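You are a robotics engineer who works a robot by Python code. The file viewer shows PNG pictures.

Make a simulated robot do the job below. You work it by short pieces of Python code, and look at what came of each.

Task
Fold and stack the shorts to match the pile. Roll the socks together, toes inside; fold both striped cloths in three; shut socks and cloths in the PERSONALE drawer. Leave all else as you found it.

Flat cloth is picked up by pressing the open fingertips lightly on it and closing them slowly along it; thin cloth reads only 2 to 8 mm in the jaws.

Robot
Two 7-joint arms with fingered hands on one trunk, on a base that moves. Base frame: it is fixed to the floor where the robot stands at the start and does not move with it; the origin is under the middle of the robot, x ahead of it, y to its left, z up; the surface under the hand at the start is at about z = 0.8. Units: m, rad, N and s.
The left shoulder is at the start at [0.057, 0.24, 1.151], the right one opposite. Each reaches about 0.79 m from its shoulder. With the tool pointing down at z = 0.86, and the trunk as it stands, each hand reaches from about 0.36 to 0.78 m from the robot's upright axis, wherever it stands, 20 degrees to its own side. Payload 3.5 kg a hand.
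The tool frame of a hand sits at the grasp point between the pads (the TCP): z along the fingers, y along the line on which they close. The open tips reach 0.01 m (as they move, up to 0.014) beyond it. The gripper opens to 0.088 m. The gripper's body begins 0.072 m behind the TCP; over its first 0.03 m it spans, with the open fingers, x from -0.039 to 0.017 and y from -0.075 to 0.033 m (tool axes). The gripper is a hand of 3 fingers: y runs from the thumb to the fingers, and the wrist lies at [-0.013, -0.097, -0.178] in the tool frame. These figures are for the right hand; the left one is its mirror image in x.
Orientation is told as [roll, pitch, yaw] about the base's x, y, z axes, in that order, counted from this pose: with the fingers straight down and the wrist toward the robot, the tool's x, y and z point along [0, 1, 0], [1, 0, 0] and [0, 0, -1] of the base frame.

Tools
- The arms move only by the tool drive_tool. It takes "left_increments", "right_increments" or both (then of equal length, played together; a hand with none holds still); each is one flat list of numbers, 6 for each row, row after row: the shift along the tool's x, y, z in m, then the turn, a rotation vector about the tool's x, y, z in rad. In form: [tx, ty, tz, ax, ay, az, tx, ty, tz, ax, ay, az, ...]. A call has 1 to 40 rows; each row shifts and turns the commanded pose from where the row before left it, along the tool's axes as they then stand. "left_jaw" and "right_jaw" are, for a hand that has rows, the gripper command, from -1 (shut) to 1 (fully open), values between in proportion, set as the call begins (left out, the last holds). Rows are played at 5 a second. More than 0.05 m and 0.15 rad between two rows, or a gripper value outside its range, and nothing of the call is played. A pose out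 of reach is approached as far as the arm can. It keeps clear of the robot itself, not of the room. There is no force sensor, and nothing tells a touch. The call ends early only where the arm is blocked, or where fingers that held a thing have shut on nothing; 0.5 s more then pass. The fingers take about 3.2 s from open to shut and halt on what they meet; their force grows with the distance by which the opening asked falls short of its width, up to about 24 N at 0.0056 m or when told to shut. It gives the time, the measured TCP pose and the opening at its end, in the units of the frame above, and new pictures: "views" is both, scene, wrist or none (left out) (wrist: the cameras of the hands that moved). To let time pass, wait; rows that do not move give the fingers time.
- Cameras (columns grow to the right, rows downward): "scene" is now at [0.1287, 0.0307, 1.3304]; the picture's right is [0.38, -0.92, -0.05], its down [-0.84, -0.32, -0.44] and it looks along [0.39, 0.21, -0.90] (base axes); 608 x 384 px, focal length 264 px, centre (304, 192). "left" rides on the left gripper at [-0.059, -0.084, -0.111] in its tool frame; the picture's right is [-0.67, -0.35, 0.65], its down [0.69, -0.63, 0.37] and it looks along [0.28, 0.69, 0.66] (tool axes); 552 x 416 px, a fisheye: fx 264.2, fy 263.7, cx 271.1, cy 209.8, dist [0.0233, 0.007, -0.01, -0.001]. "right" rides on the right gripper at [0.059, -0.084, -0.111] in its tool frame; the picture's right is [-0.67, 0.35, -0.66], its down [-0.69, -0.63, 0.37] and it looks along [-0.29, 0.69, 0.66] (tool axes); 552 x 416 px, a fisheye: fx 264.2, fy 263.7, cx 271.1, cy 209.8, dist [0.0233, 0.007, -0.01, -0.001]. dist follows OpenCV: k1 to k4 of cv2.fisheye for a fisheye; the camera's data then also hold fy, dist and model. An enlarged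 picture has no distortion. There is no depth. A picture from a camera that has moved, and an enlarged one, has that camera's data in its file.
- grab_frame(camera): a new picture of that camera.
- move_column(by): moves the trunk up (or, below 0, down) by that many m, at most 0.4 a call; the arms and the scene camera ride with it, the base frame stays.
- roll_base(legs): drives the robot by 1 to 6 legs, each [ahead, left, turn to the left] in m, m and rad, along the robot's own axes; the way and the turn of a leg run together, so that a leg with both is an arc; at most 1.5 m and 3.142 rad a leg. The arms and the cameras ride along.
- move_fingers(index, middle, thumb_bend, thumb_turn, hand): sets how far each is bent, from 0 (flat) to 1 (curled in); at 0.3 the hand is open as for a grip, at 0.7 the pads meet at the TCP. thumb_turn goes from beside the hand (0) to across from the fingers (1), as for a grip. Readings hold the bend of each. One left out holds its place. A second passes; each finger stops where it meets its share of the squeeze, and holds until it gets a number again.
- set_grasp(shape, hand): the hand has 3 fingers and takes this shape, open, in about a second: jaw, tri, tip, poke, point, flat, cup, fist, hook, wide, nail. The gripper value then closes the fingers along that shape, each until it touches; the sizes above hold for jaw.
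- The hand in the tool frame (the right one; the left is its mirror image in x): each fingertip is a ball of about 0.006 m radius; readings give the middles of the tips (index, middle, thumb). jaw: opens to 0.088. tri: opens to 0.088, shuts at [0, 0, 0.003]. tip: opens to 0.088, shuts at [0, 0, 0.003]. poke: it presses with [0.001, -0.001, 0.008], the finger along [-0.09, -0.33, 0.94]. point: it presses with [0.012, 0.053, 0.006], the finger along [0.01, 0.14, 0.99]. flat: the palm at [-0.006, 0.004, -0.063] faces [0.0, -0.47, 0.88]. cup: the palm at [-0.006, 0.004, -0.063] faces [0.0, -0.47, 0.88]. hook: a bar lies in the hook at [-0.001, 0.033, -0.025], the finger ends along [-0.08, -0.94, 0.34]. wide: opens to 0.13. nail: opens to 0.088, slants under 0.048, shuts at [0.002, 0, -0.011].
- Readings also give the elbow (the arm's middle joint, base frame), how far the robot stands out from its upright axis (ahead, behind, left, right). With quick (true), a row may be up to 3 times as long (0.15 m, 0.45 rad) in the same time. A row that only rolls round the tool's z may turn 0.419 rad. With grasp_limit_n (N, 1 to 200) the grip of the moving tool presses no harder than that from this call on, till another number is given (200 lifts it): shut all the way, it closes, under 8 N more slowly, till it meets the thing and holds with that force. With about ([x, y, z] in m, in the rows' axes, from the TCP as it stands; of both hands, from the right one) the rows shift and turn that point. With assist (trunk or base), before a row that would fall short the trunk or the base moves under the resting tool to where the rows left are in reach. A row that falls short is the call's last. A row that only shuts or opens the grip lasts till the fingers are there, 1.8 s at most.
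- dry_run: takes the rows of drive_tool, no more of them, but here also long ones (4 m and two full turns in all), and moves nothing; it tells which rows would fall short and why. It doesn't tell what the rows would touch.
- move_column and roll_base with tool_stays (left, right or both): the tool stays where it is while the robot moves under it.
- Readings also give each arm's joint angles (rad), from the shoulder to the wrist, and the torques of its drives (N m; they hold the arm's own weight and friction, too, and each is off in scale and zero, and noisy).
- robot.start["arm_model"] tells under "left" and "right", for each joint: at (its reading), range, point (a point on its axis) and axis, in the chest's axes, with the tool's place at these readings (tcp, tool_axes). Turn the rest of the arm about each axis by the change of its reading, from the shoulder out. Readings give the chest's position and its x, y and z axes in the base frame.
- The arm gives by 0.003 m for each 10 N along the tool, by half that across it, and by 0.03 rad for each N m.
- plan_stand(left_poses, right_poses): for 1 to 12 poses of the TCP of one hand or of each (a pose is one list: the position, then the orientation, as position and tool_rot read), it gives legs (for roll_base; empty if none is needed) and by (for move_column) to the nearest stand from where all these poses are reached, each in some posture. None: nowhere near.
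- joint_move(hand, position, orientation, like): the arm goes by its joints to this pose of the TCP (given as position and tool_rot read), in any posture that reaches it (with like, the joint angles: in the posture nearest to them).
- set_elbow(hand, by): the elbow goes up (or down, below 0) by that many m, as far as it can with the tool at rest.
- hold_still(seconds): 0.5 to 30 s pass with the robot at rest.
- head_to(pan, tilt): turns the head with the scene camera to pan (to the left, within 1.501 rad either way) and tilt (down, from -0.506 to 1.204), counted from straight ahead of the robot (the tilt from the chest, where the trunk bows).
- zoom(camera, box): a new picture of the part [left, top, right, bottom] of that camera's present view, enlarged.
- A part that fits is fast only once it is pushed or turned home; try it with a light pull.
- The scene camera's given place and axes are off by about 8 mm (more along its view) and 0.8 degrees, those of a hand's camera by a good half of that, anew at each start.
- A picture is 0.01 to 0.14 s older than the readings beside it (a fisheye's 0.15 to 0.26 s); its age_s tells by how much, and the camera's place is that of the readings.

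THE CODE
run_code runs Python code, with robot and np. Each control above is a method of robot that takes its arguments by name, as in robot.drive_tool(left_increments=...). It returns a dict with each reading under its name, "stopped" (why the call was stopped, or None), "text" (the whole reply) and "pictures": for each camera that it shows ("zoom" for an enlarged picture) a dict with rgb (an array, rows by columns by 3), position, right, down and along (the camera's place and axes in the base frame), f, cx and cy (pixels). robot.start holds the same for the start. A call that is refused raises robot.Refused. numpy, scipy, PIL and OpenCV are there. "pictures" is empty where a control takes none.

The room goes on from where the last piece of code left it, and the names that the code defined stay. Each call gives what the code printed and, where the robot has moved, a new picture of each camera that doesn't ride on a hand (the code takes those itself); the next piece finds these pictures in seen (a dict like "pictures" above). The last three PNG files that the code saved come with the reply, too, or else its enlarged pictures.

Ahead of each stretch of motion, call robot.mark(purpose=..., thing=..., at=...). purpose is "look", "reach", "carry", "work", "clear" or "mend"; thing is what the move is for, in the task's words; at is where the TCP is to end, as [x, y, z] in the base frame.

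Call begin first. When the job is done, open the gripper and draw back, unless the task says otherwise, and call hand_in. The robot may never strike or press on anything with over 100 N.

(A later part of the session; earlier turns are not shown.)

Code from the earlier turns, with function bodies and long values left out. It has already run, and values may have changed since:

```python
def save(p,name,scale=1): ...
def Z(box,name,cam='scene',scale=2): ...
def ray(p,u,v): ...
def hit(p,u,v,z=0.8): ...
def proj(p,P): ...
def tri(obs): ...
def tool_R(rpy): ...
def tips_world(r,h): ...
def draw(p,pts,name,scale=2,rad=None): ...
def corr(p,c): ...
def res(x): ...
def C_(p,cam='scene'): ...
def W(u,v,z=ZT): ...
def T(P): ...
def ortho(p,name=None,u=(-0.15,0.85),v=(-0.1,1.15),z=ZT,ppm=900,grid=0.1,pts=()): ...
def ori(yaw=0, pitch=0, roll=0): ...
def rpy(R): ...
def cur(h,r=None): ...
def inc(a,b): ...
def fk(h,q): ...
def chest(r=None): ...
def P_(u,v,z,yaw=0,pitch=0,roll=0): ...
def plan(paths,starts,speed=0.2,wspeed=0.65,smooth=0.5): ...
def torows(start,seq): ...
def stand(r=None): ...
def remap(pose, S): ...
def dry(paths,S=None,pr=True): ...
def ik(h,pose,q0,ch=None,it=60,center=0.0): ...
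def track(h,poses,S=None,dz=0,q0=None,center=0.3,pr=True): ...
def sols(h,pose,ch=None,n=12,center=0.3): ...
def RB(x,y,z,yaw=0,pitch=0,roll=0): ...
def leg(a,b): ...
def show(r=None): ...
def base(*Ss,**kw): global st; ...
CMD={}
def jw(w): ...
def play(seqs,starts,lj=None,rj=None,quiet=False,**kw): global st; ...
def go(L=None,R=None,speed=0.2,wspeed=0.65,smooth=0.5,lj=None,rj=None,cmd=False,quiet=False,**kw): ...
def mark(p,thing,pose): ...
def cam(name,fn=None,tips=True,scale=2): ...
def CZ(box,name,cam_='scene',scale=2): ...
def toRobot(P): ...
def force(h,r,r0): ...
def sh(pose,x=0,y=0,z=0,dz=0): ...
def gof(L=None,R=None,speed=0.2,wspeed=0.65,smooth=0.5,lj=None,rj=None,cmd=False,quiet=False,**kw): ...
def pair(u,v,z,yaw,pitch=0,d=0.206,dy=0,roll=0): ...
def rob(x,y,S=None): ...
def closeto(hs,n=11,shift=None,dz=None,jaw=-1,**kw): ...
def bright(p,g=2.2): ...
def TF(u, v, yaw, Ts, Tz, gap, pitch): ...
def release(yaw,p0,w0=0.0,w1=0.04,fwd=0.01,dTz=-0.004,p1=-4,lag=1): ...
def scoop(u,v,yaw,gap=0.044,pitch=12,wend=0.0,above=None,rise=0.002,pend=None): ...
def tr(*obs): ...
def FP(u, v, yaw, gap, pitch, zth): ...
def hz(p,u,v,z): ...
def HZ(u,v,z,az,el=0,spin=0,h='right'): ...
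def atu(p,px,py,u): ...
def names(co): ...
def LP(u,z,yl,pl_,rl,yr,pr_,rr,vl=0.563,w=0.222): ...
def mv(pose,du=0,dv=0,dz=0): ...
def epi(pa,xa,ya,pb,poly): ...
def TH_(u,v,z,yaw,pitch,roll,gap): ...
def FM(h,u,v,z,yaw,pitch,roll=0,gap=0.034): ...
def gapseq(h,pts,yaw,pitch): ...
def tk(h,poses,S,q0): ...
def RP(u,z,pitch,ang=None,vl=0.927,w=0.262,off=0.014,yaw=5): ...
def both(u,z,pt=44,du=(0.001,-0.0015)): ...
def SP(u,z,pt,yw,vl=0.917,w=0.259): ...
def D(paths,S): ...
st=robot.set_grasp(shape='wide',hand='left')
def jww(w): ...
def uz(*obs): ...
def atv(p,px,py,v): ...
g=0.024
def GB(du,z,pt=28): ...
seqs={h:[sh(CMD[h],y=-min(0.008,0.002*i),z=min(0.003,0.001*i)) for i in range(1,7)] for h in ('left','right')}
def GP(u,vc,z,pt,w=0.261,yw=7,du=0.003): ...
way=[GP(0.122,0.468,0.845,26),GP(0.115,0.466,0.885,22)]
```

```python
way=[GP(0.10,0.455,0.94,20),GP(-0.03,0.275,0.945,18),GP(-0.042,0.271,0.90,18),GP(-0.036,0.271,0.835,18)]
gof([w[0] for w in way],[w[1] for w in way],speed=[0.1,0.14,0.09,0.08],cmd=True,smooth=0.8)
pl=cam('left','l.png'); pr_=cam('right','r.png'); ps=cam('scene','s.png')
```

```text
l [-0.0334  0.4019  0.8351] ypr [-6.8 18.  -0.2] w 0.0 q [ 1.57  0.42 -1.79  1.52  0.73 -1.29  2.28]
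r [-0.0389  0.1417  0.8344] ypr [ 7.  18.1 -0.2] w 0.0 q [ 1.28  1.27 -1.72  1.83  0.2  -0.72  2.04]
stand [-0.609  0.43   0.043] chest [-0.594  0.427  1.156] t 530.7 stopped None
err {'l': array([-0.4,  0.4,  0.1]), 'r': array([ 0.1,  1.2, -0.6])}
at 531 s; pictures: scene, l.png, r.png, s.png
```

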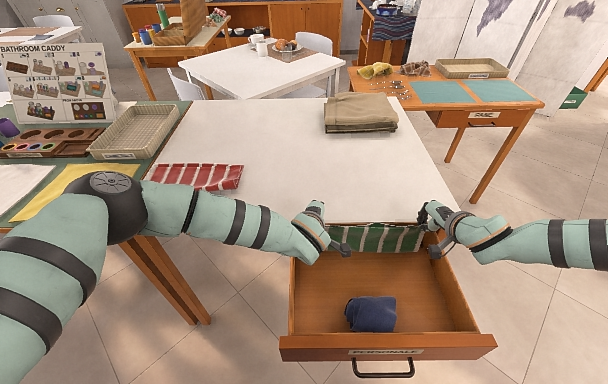

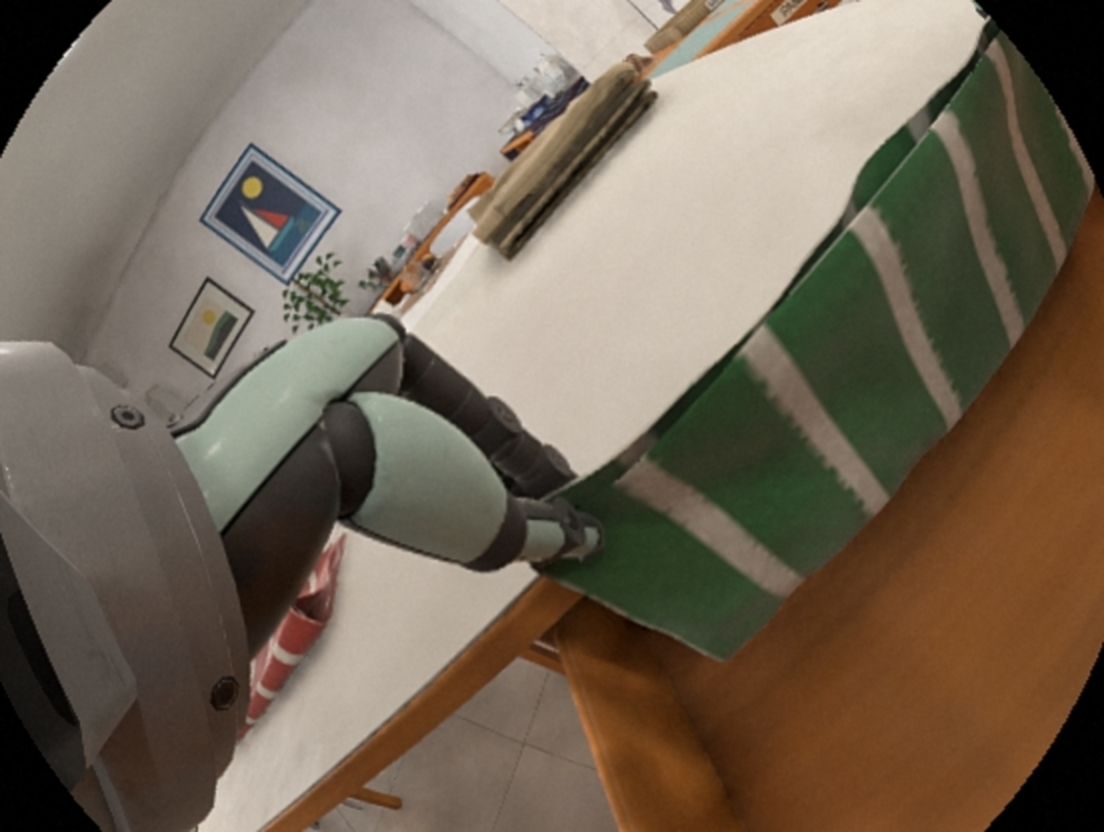

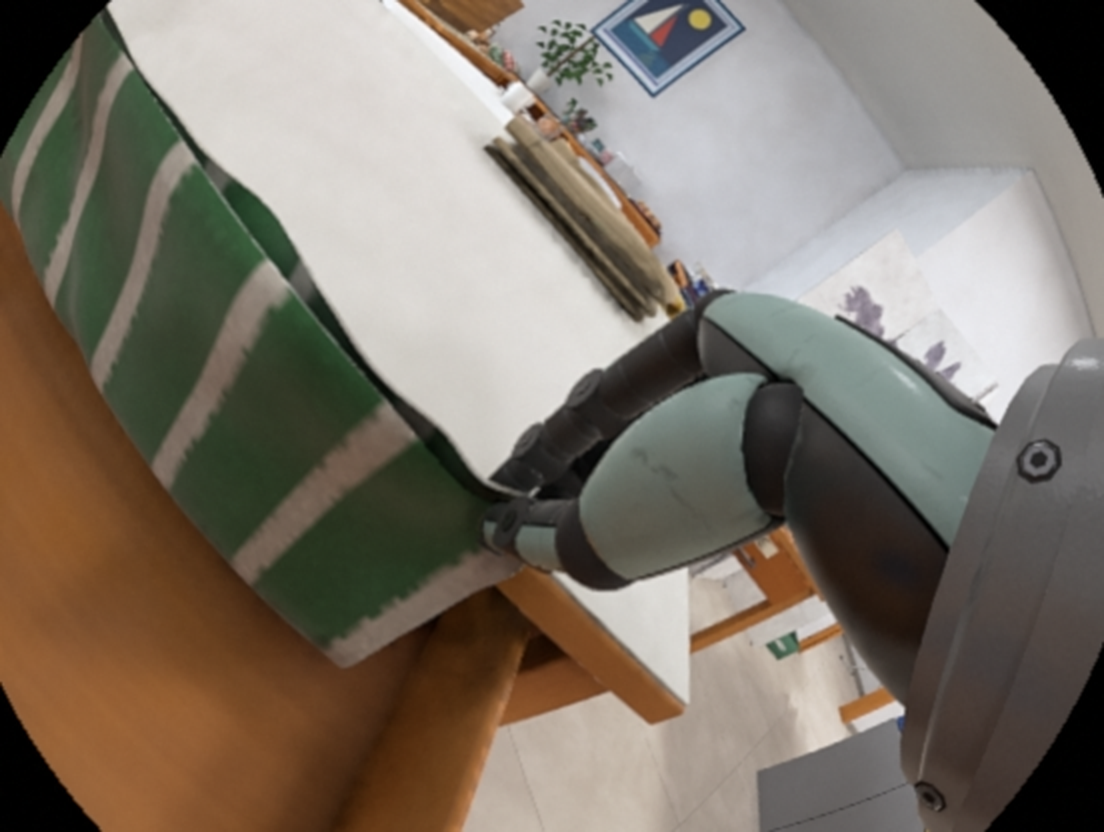

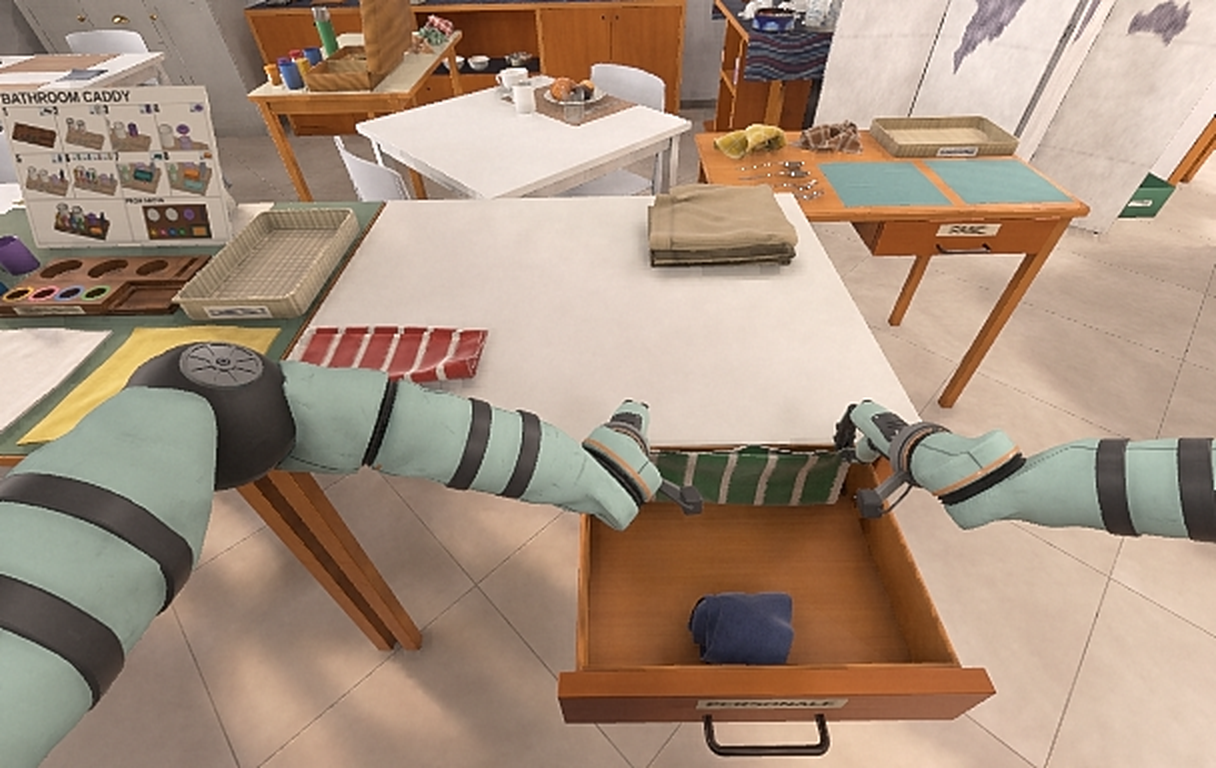

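```python
print('bottom',tr((pr_,343,668),(ps,835,502)))
way=[GP(-0.030,0.271,0.813,18),GP(-0.072,0.271,0.785,17),GP(-0.112,0.271,0.745,16),GP(-0.130,0.271,0.718,15)]
gof([w[0] for w in way],[w[1] for w in way],speed=0.075,cmd=True,smooth=0.5)
pl=cam('left','l.png'); pr_=cam('right','r.png'); zD2=CZ([290,215,480,345],'zd.png','scene')
```

```text
bottom (array([-0.053,  0.13 ,  0.739]), array([0.0007, 0.0007]))
l [-0.1275  0.4027  0.7176] ypr [-6.9 14.9 -0.2] w 0.0 q [ 1.31  0.3  -1.87  1.53  0.56 -1.45  2.48]
r [-0.1333  0.1421  0.7183] ypr [ 7.1 15.2  0. ] w 0.0 q [ 0.91  1.19 -1.65  1.84 -0.13 -0.87  2.25]
stand [-0.609  0.43   0.043] chest [-0.594  0.427  1.155] t 534.4 stopped None
err {'l': array([-0.5,  1.2, -0.4]), 'r': array([-0.3,  1.6,  0.3])}
at 534 s; pictures: scene, l.png, r.png, zd.png
```

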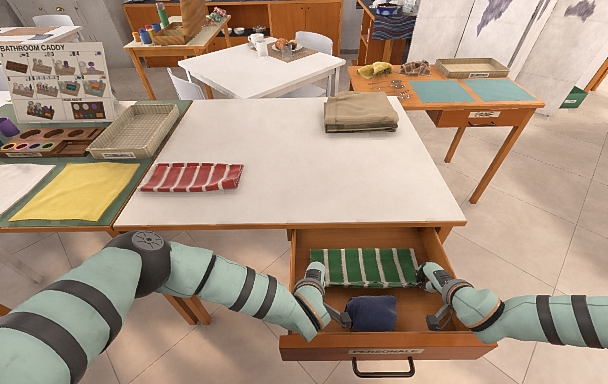

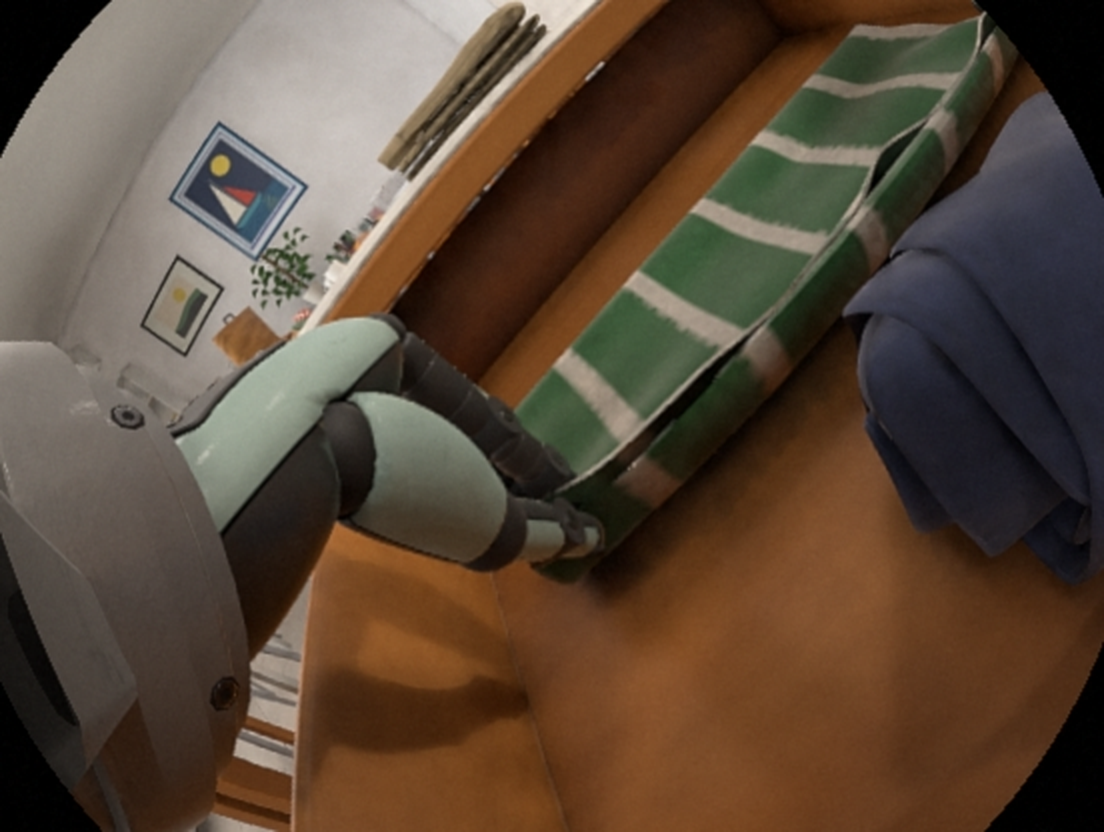

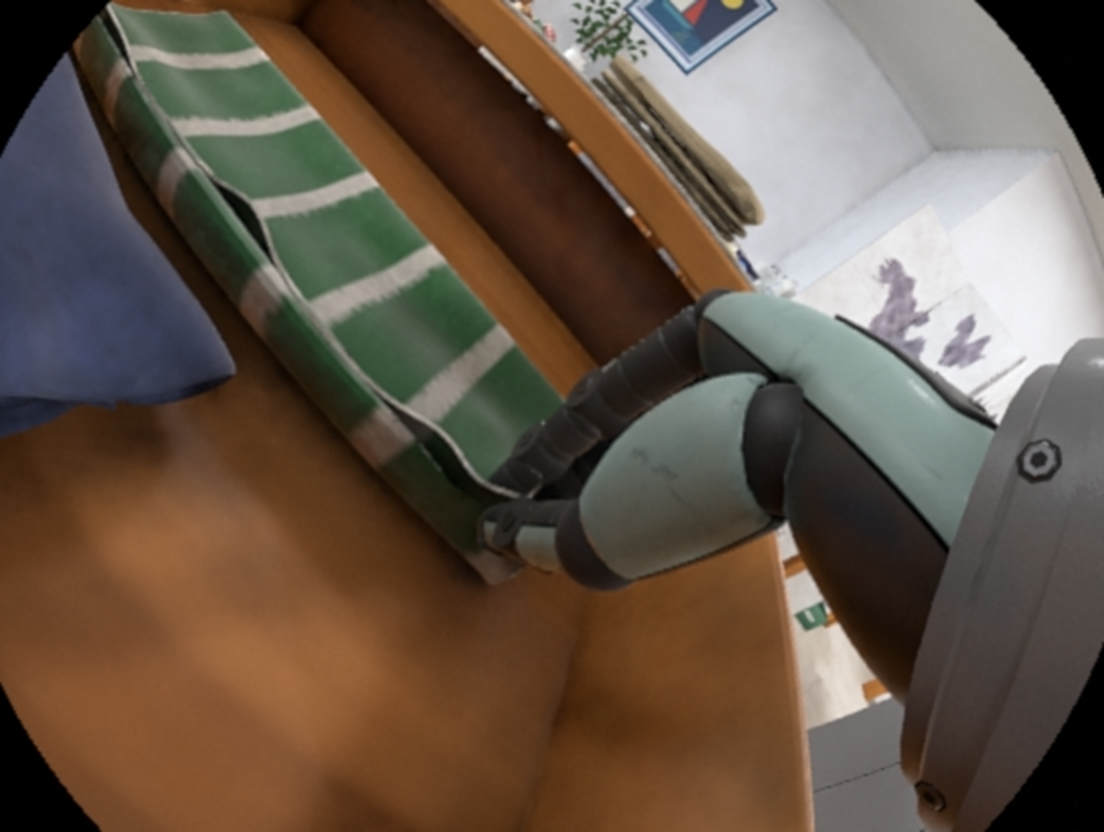

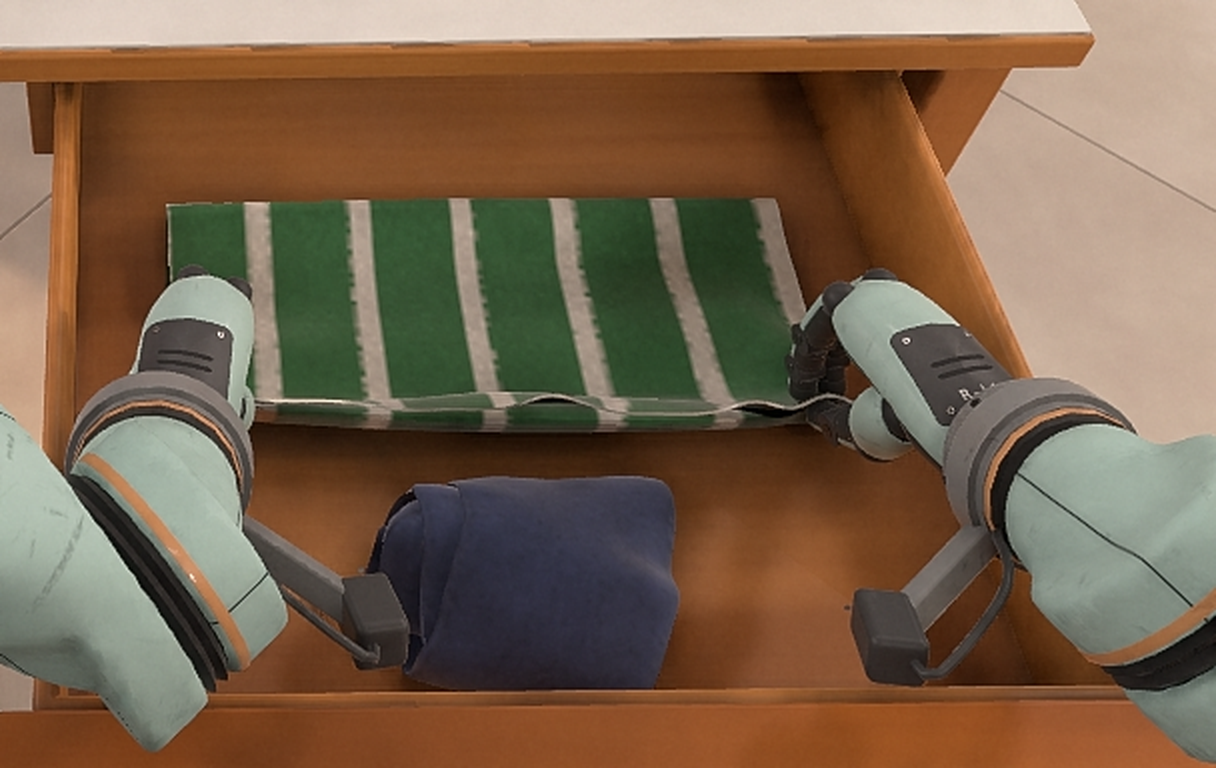

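```python
a,b=GP(-0.136,0.271,0.705,18)
gof([a],[b],speed=0.04,cmd=True,smooth=0.3,quiet=True)
mark('clear','green striped cloth',mv(b,-0.01,0,0.11))
seqs={h:[sh(CMD[h],y=-0.0027*min(i,4),dz=0.0018*min(i,4)) for i in range(1,6)] for h in ('left','right')}
play(seqs,dict(CMD),lj=jww(0.024),rj=jw(0.024),quiet=True)
zl=CZ([225,170,385,330],'zl.png','left')
a,b=CMD['left'],CMD['right']
gof([mv(a,-0.002,0.003,0.02),mv(a,-0.002,0.003,0.05)],[mv(b,-0.002,-0.003,0.02),mv(b,-0.002,-0.003,0.05)],speed=[0.04,0.08],cmd=True,smooth=0.3)
pr_=cam('right','r.png'); zD2=CZ([290,215,480,345],'zd.png','scene')
```

```text
l [-0.1453  0.4066  0.7588] ypr [-6.9 17.8  0. ] w 0.0228 q [ 1.33  0.37 -1.83  1.73  0.61 -1.66  2.54]
r [-0.1512  0.1371  0.7586] ypr [ 7.  18.  -0.1] w 0.0259 q [ 0.9   1.31 -1.62  2.01 -0.14 -0.95  2.26]
stand [-0.609  0.43   0.043] chest [-0.595  0.427  1.156] t 538.6 stopped None
err {'l': array([-0.1,  0.9, -0.1]), 'r': array([-0. ,  0.9, -0.3])}
at 539 s; pictures: scene, zl.png, r.png, zd.png
```

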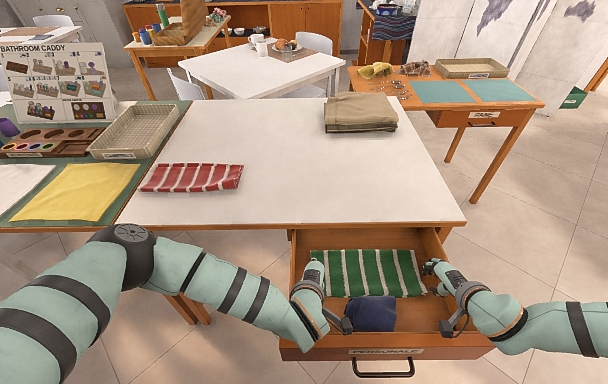

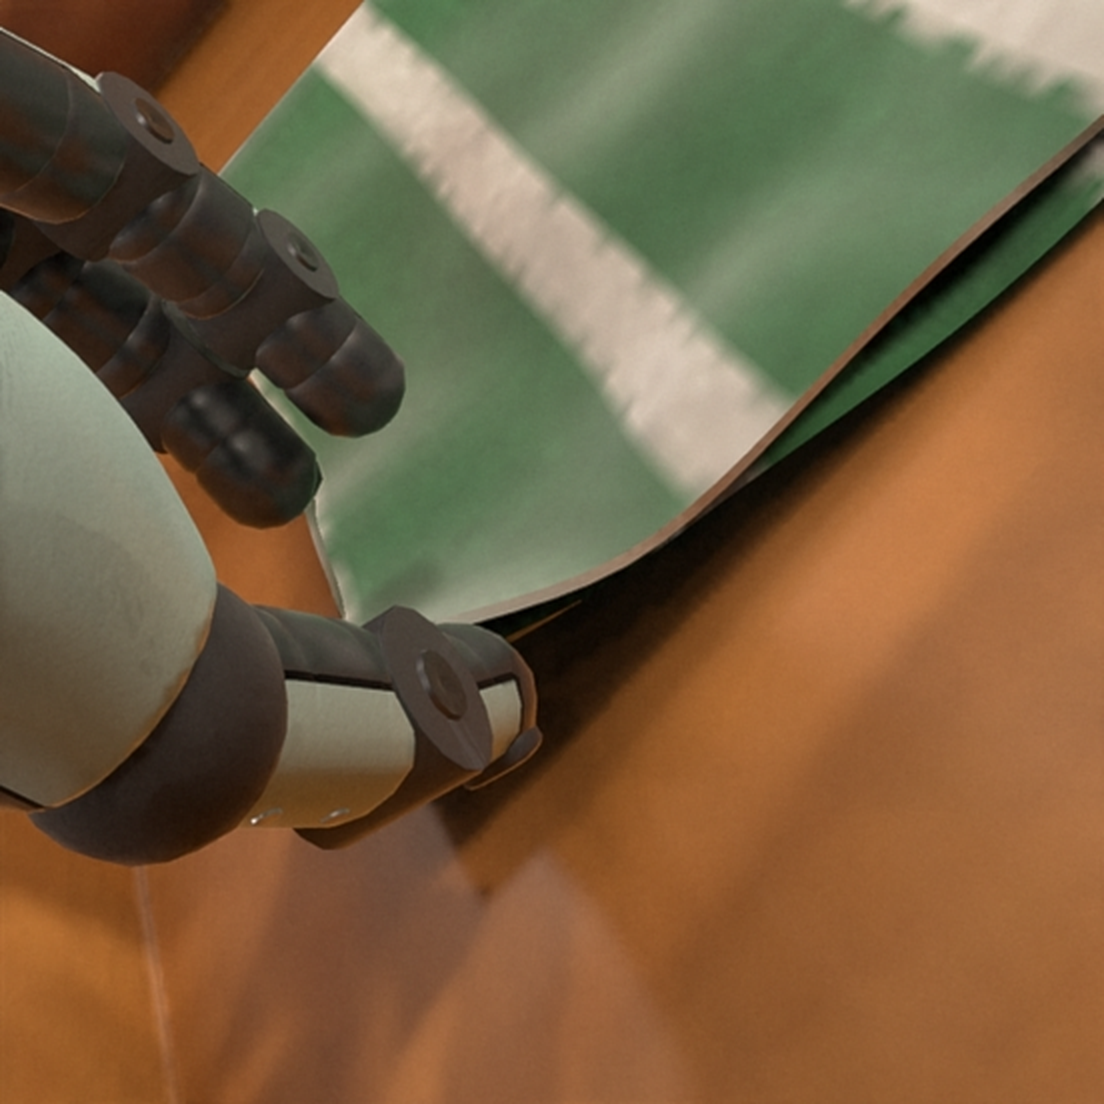

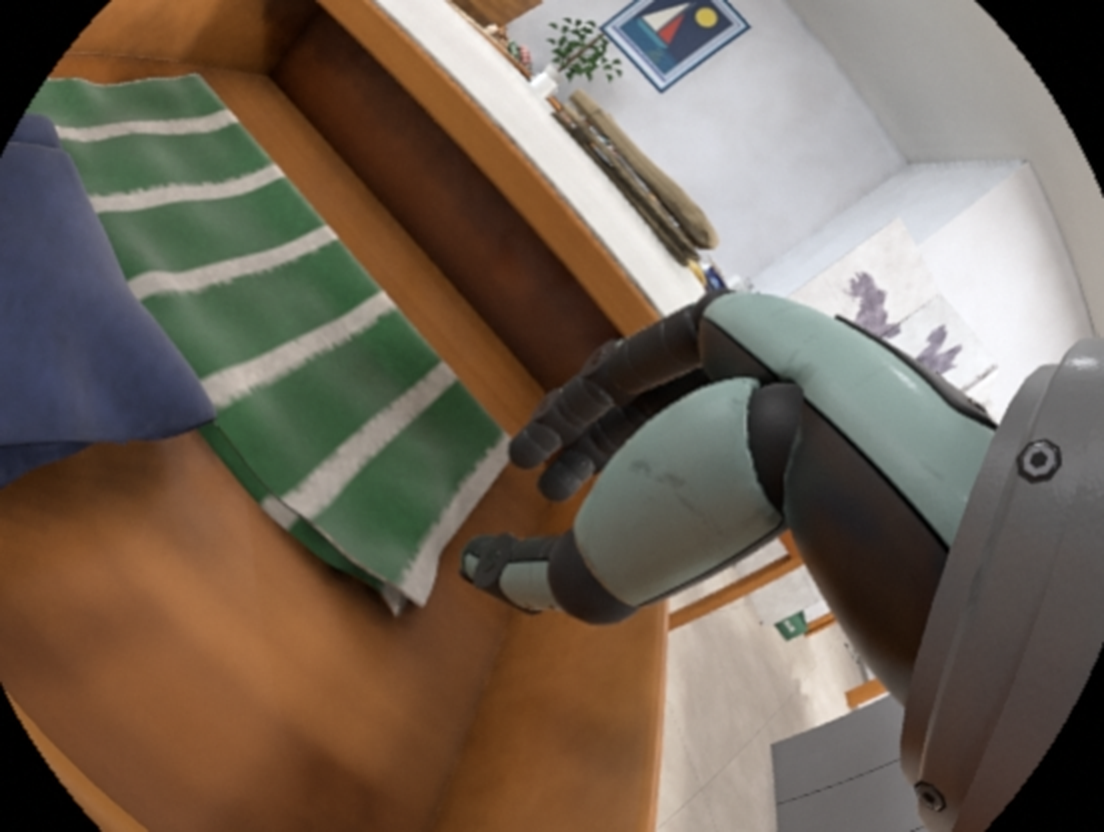

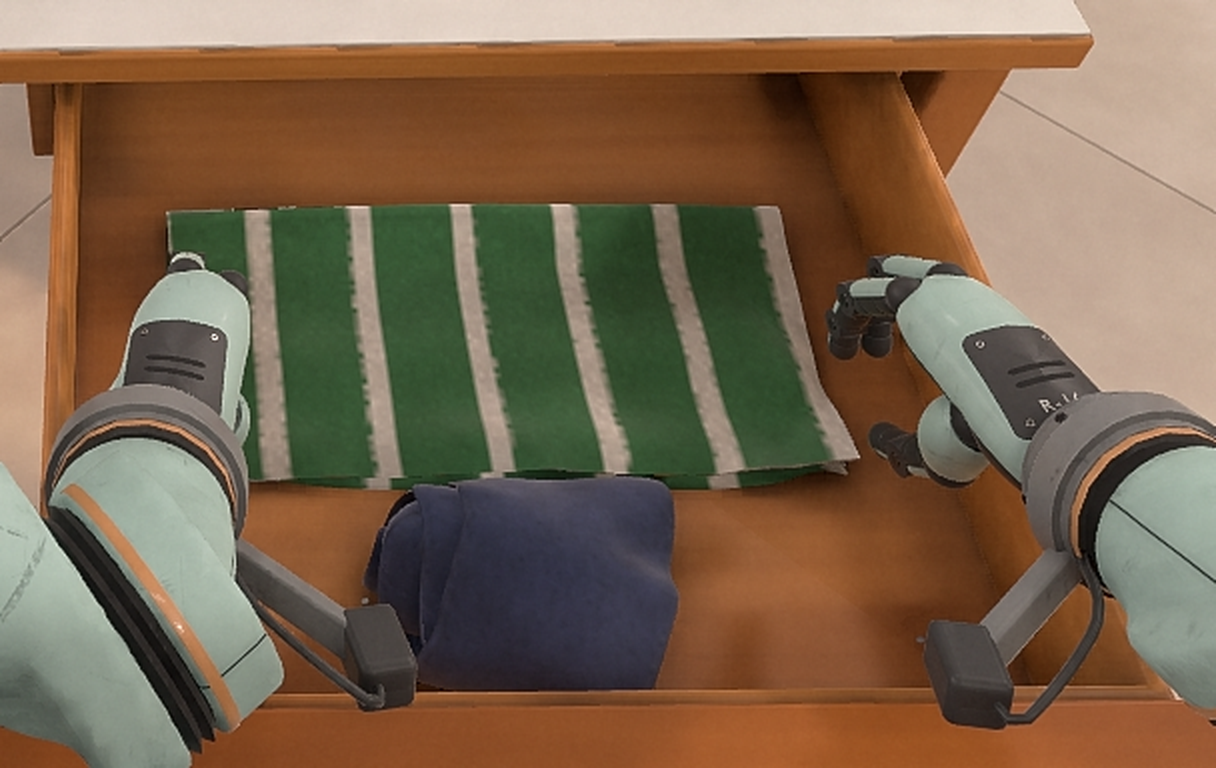

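```python
print('green in drawer',[hz(zD2,x,y,0.695) for x,y in [(167,211),(780,207),(847,474),(380,489)]])
mark('reach','red striped cloth',P_(0.075,0.66,0.865))
L=[P_(-0.13,0.42,0.85,-7,20),P_(*rob(0.655,0.175),0.865,-8,28)]; R=[P_(-0.135,0.15,0.85,7,20),P_(*rob(0.655,-0.08),0.865,8,28)]
gof(L,R,speed=0.22,cmd=True,smooth=0.6,quiet=True)
zD3=CZ([290,215,480,345],'zd.png','scene')
base((-0.585,0.74,0))
zl=CZ([225,170,385,330],'zl.png','left'); zr=CZ([165,170,325,330],'zr.png','right')
```

```text
green in drawer [array([-0.02 ,  0.419,  0.695]), array([-0.022,  0.118,  0.695]), array([-0.156,  0.129,  0.695]), array([-0.16 ,  0.33 ,  0.695])]
l [0.0698 0.9163 0.8646] ypr [-7.9 27.9 -0. ] w 0.0228 q [ 1.51  0.91 -1.87  1.58  0.19 -0.87  2.3 ]
r [0.0702 0.6613 0.8644] ypr [ 7.7 27.8 -0. ] w 0.0259 q [ 1.35  0.69 -1.54  1.5   0.35 -1.05  2.03]
stand [-0.585  0.738  0.215] chest [-0.57   0.74   1.156] t 544.6 stopped None
at 545 s; pictures: scene, zd.png, zl.png, zr.png
```

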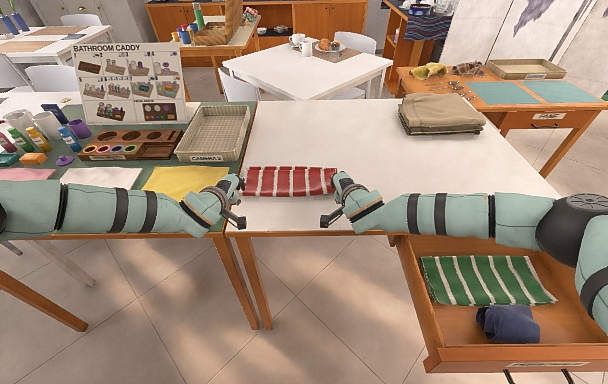

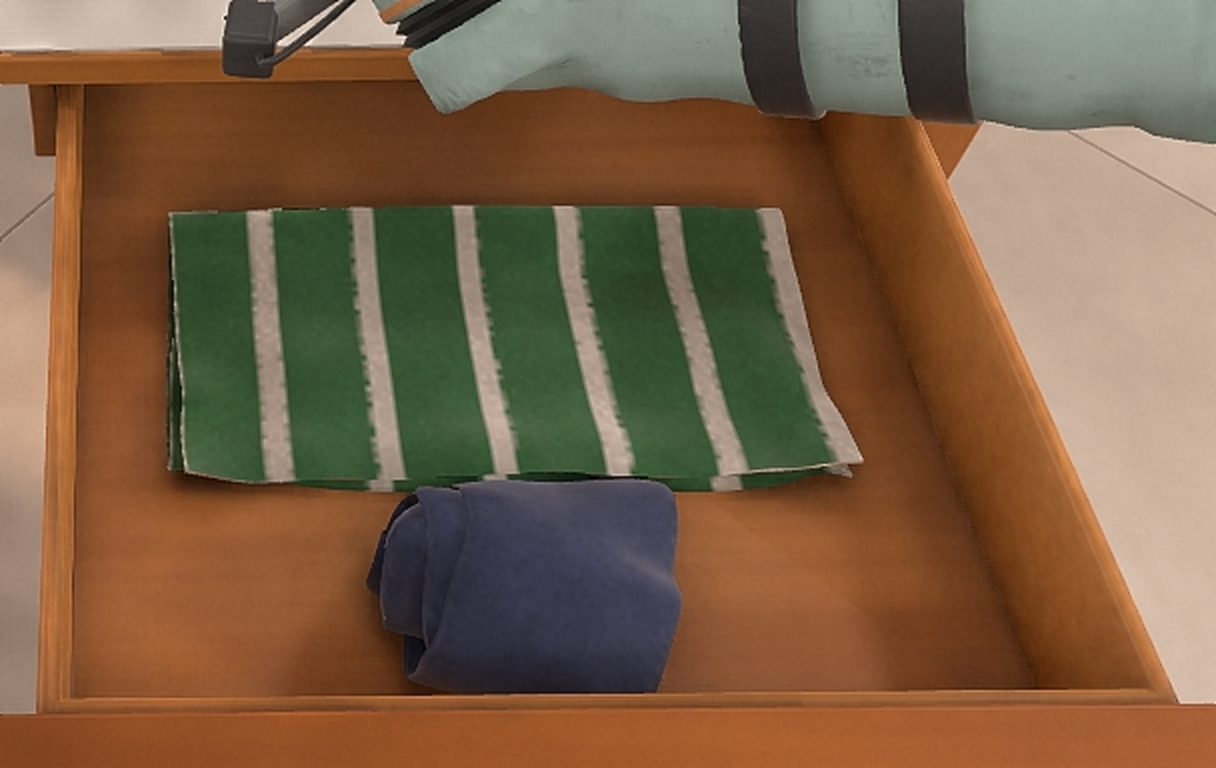

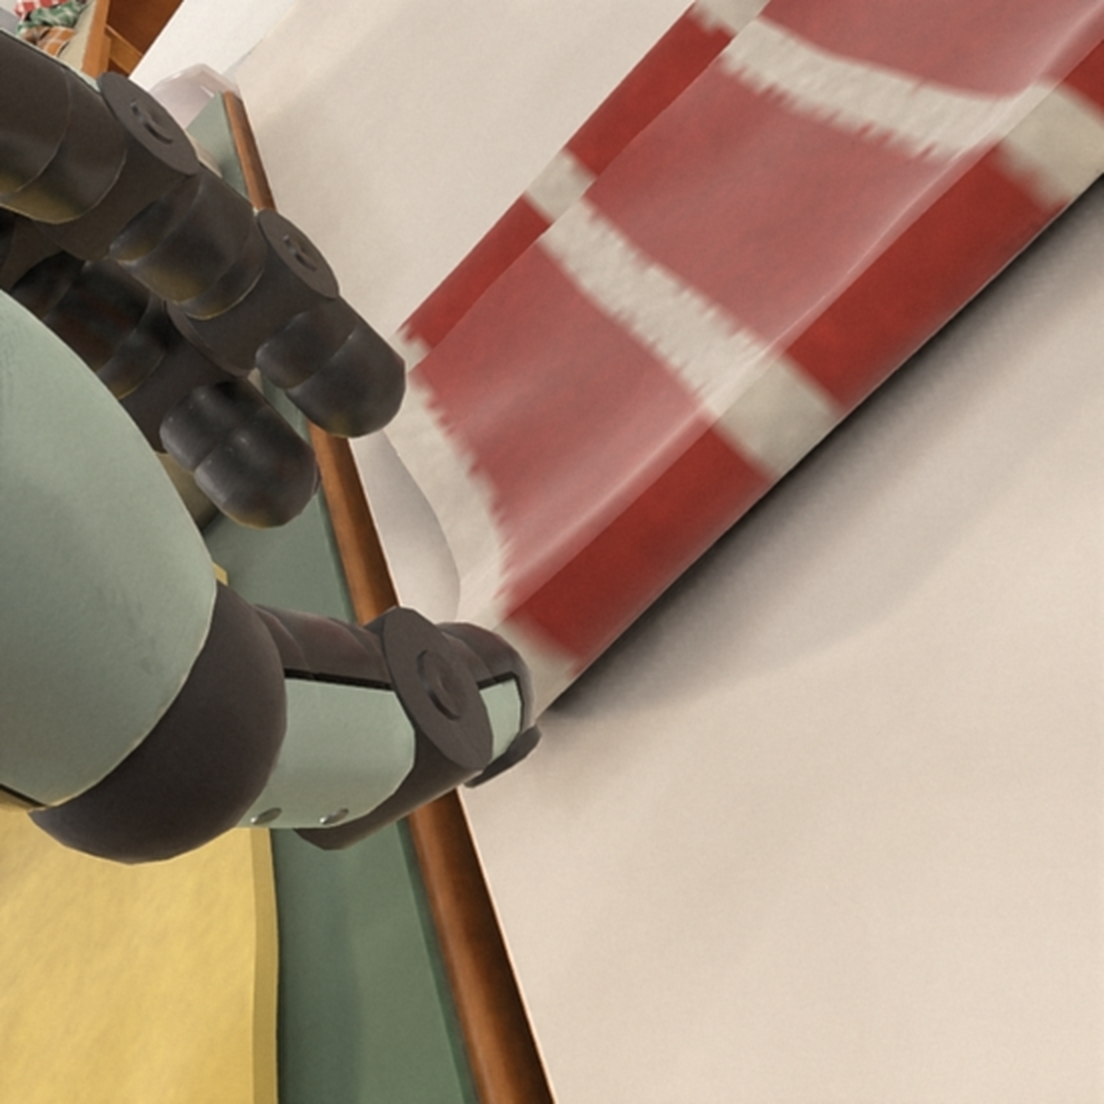

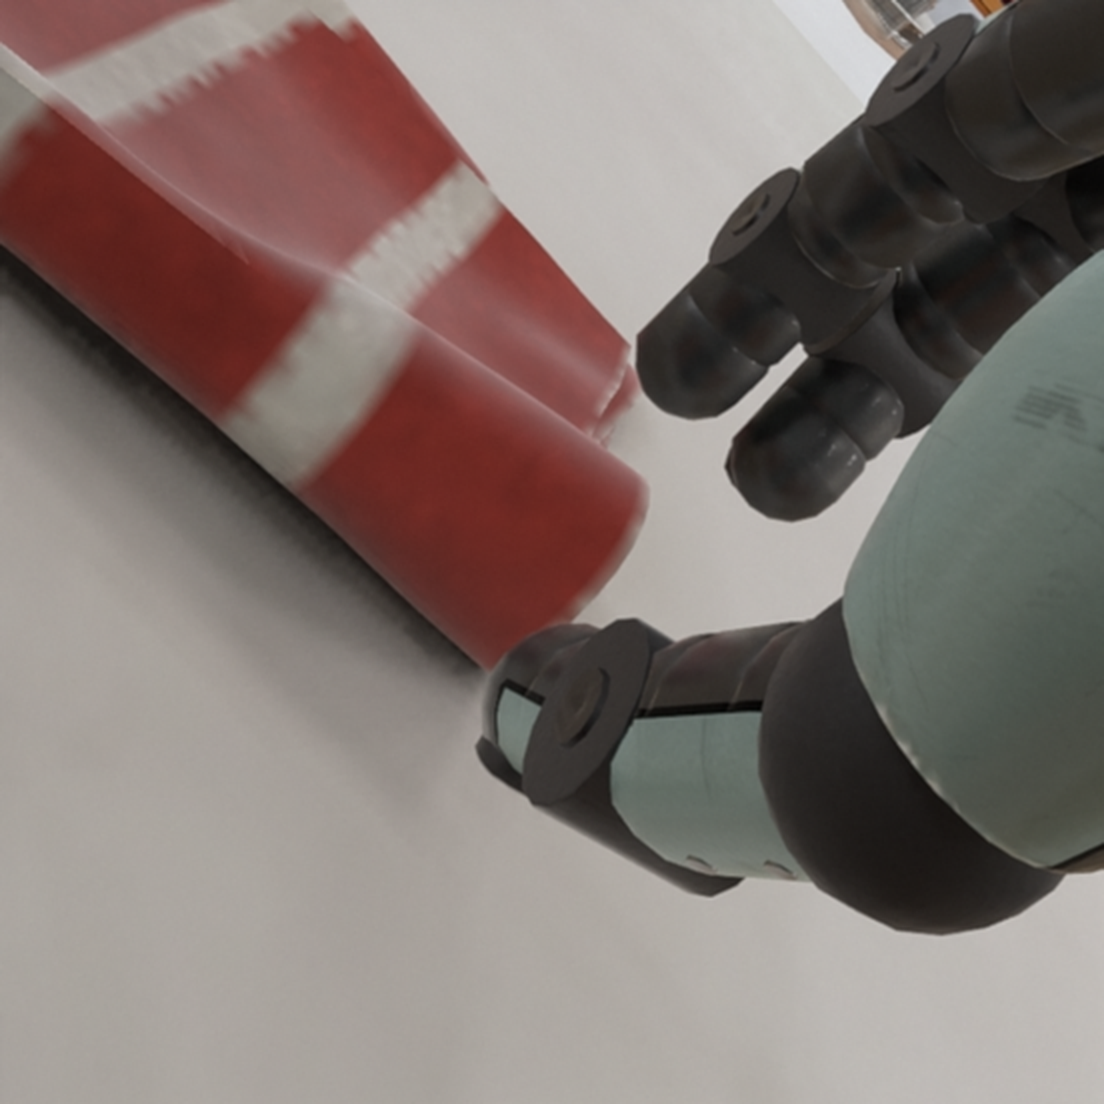

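```python
zs=CZ([235,152,345,207],'zs.png','scene')
```

```text
at 545 s; pictures: zs.png
```

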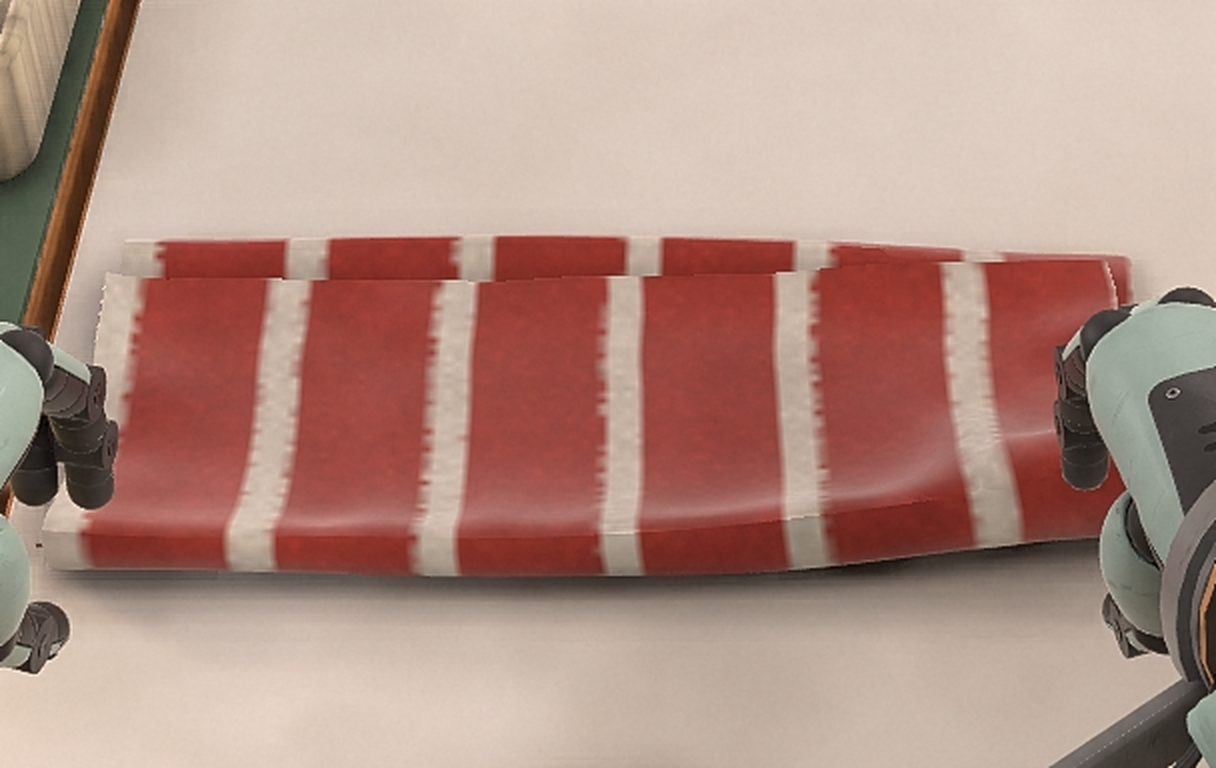

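```python
print('L foot',tr((zl,578,672),(zs,86,569)),tr((zl,775,480),(zs,229,570)),'crest',tr((zl,505,612),(zs,78,530)),tr((zl,712,420),(zs,226,530)))
print('R foot',tr((zr,218,424),(zs,977,548)),tr((zr,297,492),(zs,1024,542)),'crest',tr((zr,418,322),(zs,1000,450)),tr((zr,335,283),(zs,958,455)))
print('R end',hz(zr,487,668,0.804),[hz(zr,648,490,z) for z in (0.82,0.83,0.84)],'L end',hz(zs,50,568,0.805))
```

```text
L foot (array([0.121, 0.927, 0.808]), array([0.0002, 0.0002])) (array([0.122, 0.89 , 0.805]), array([0.0007, 0.0007])) crest (array([0.122, 0.927, 0.821]), array([0.0002, 0.0002])) (array([0.127, 0.89 , 0.816]), array([0.0006, 0.0006]))
R foot (array([0.125, 0.691, 0.807]), array([0.0015, 0.0015])) (array([0.129, 0.678, 0.805]), array([0.0013, 0.0013])) crest (array([0.14 , 0.684, 0.828]), array([0.0006, 0.0006])) (array([0.146, 0.695, 0.821]), array([0.0008, 0.0008]))
R end [0.133 0.644 0.804] [array([0.176, 0.639, 0.82 ]), array([0.153, 0.645, 0.83 ]), array([0.13, 0.65, 0.84])] L end [0.124 0.937 0.805]
at 545 s; pictures: none, as the robot has not moved
```

```python
gl,gr=0.032,0.040
def RB(du,z,pl_=20,pr2=17): return TH_(0.122+du,0.917,z,-8,pl_,0,gl),TH_(0.132+du,0.659,z,8,pr2,0,gr)
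way=[RB(-0.016,0.835),RB(-0.014,0.8085),RB(-0.006,0.8062),RB(0.001,0.8064),RB(0.006,0.809)]
mark('reach','red striped cloth',way[-1][1])
gof([w[0] for w in way],[w[1] for w in way],speed=[0.1,0.06,0.025,0.018,0.016],lj=jww(gl),rj=jw(gr),smooth=0.25)
zl=CZ([225,170,385,330],'zl.png','left'); zr=CZ([165,170,325,330],'zr.png','right'); zs=CZ([235,152,345,207],'zs.png','scene')
for h in('left','right'): print([T(x).round(4) for x in tips_world(st,h)])
```

```text
l [0.1476 0.9143 0.8194] ypr [-8.1 19.9  0. ] w 0.0322 q [ 1.52  0.59 -2.    0.93  0.39 -0.37  2.03]
r [0.1643 0.6617 0.8183] ypr [ 7.8 17.   0.1] w 0.0403 q [ 1.45  0.27 -1.73  0.52  1.   -0.42  1.26]
stand [-0.585  0.738  0.215] chest [-0.569  0.739  1.156] t 548.3 stopped None
err {'l': array([0.2, 0. , 0.1]), 'r': array([ 2.6, -0.6, -1.2])}
[array([0.1683, 0.9063, 0.8244]), array([0.1707, 0.9195, 0.8237]), array([0.1277, 0.9169, 0.8084])]
[array([0.1889, 0.6705, 0.824 ]), array([0.1903, 0.6568, 0.8229]), array([0.1397, 0.658 , 0.8087])]
at 548 s; pictures: scene, zl.png, zr.png, zs.png
```

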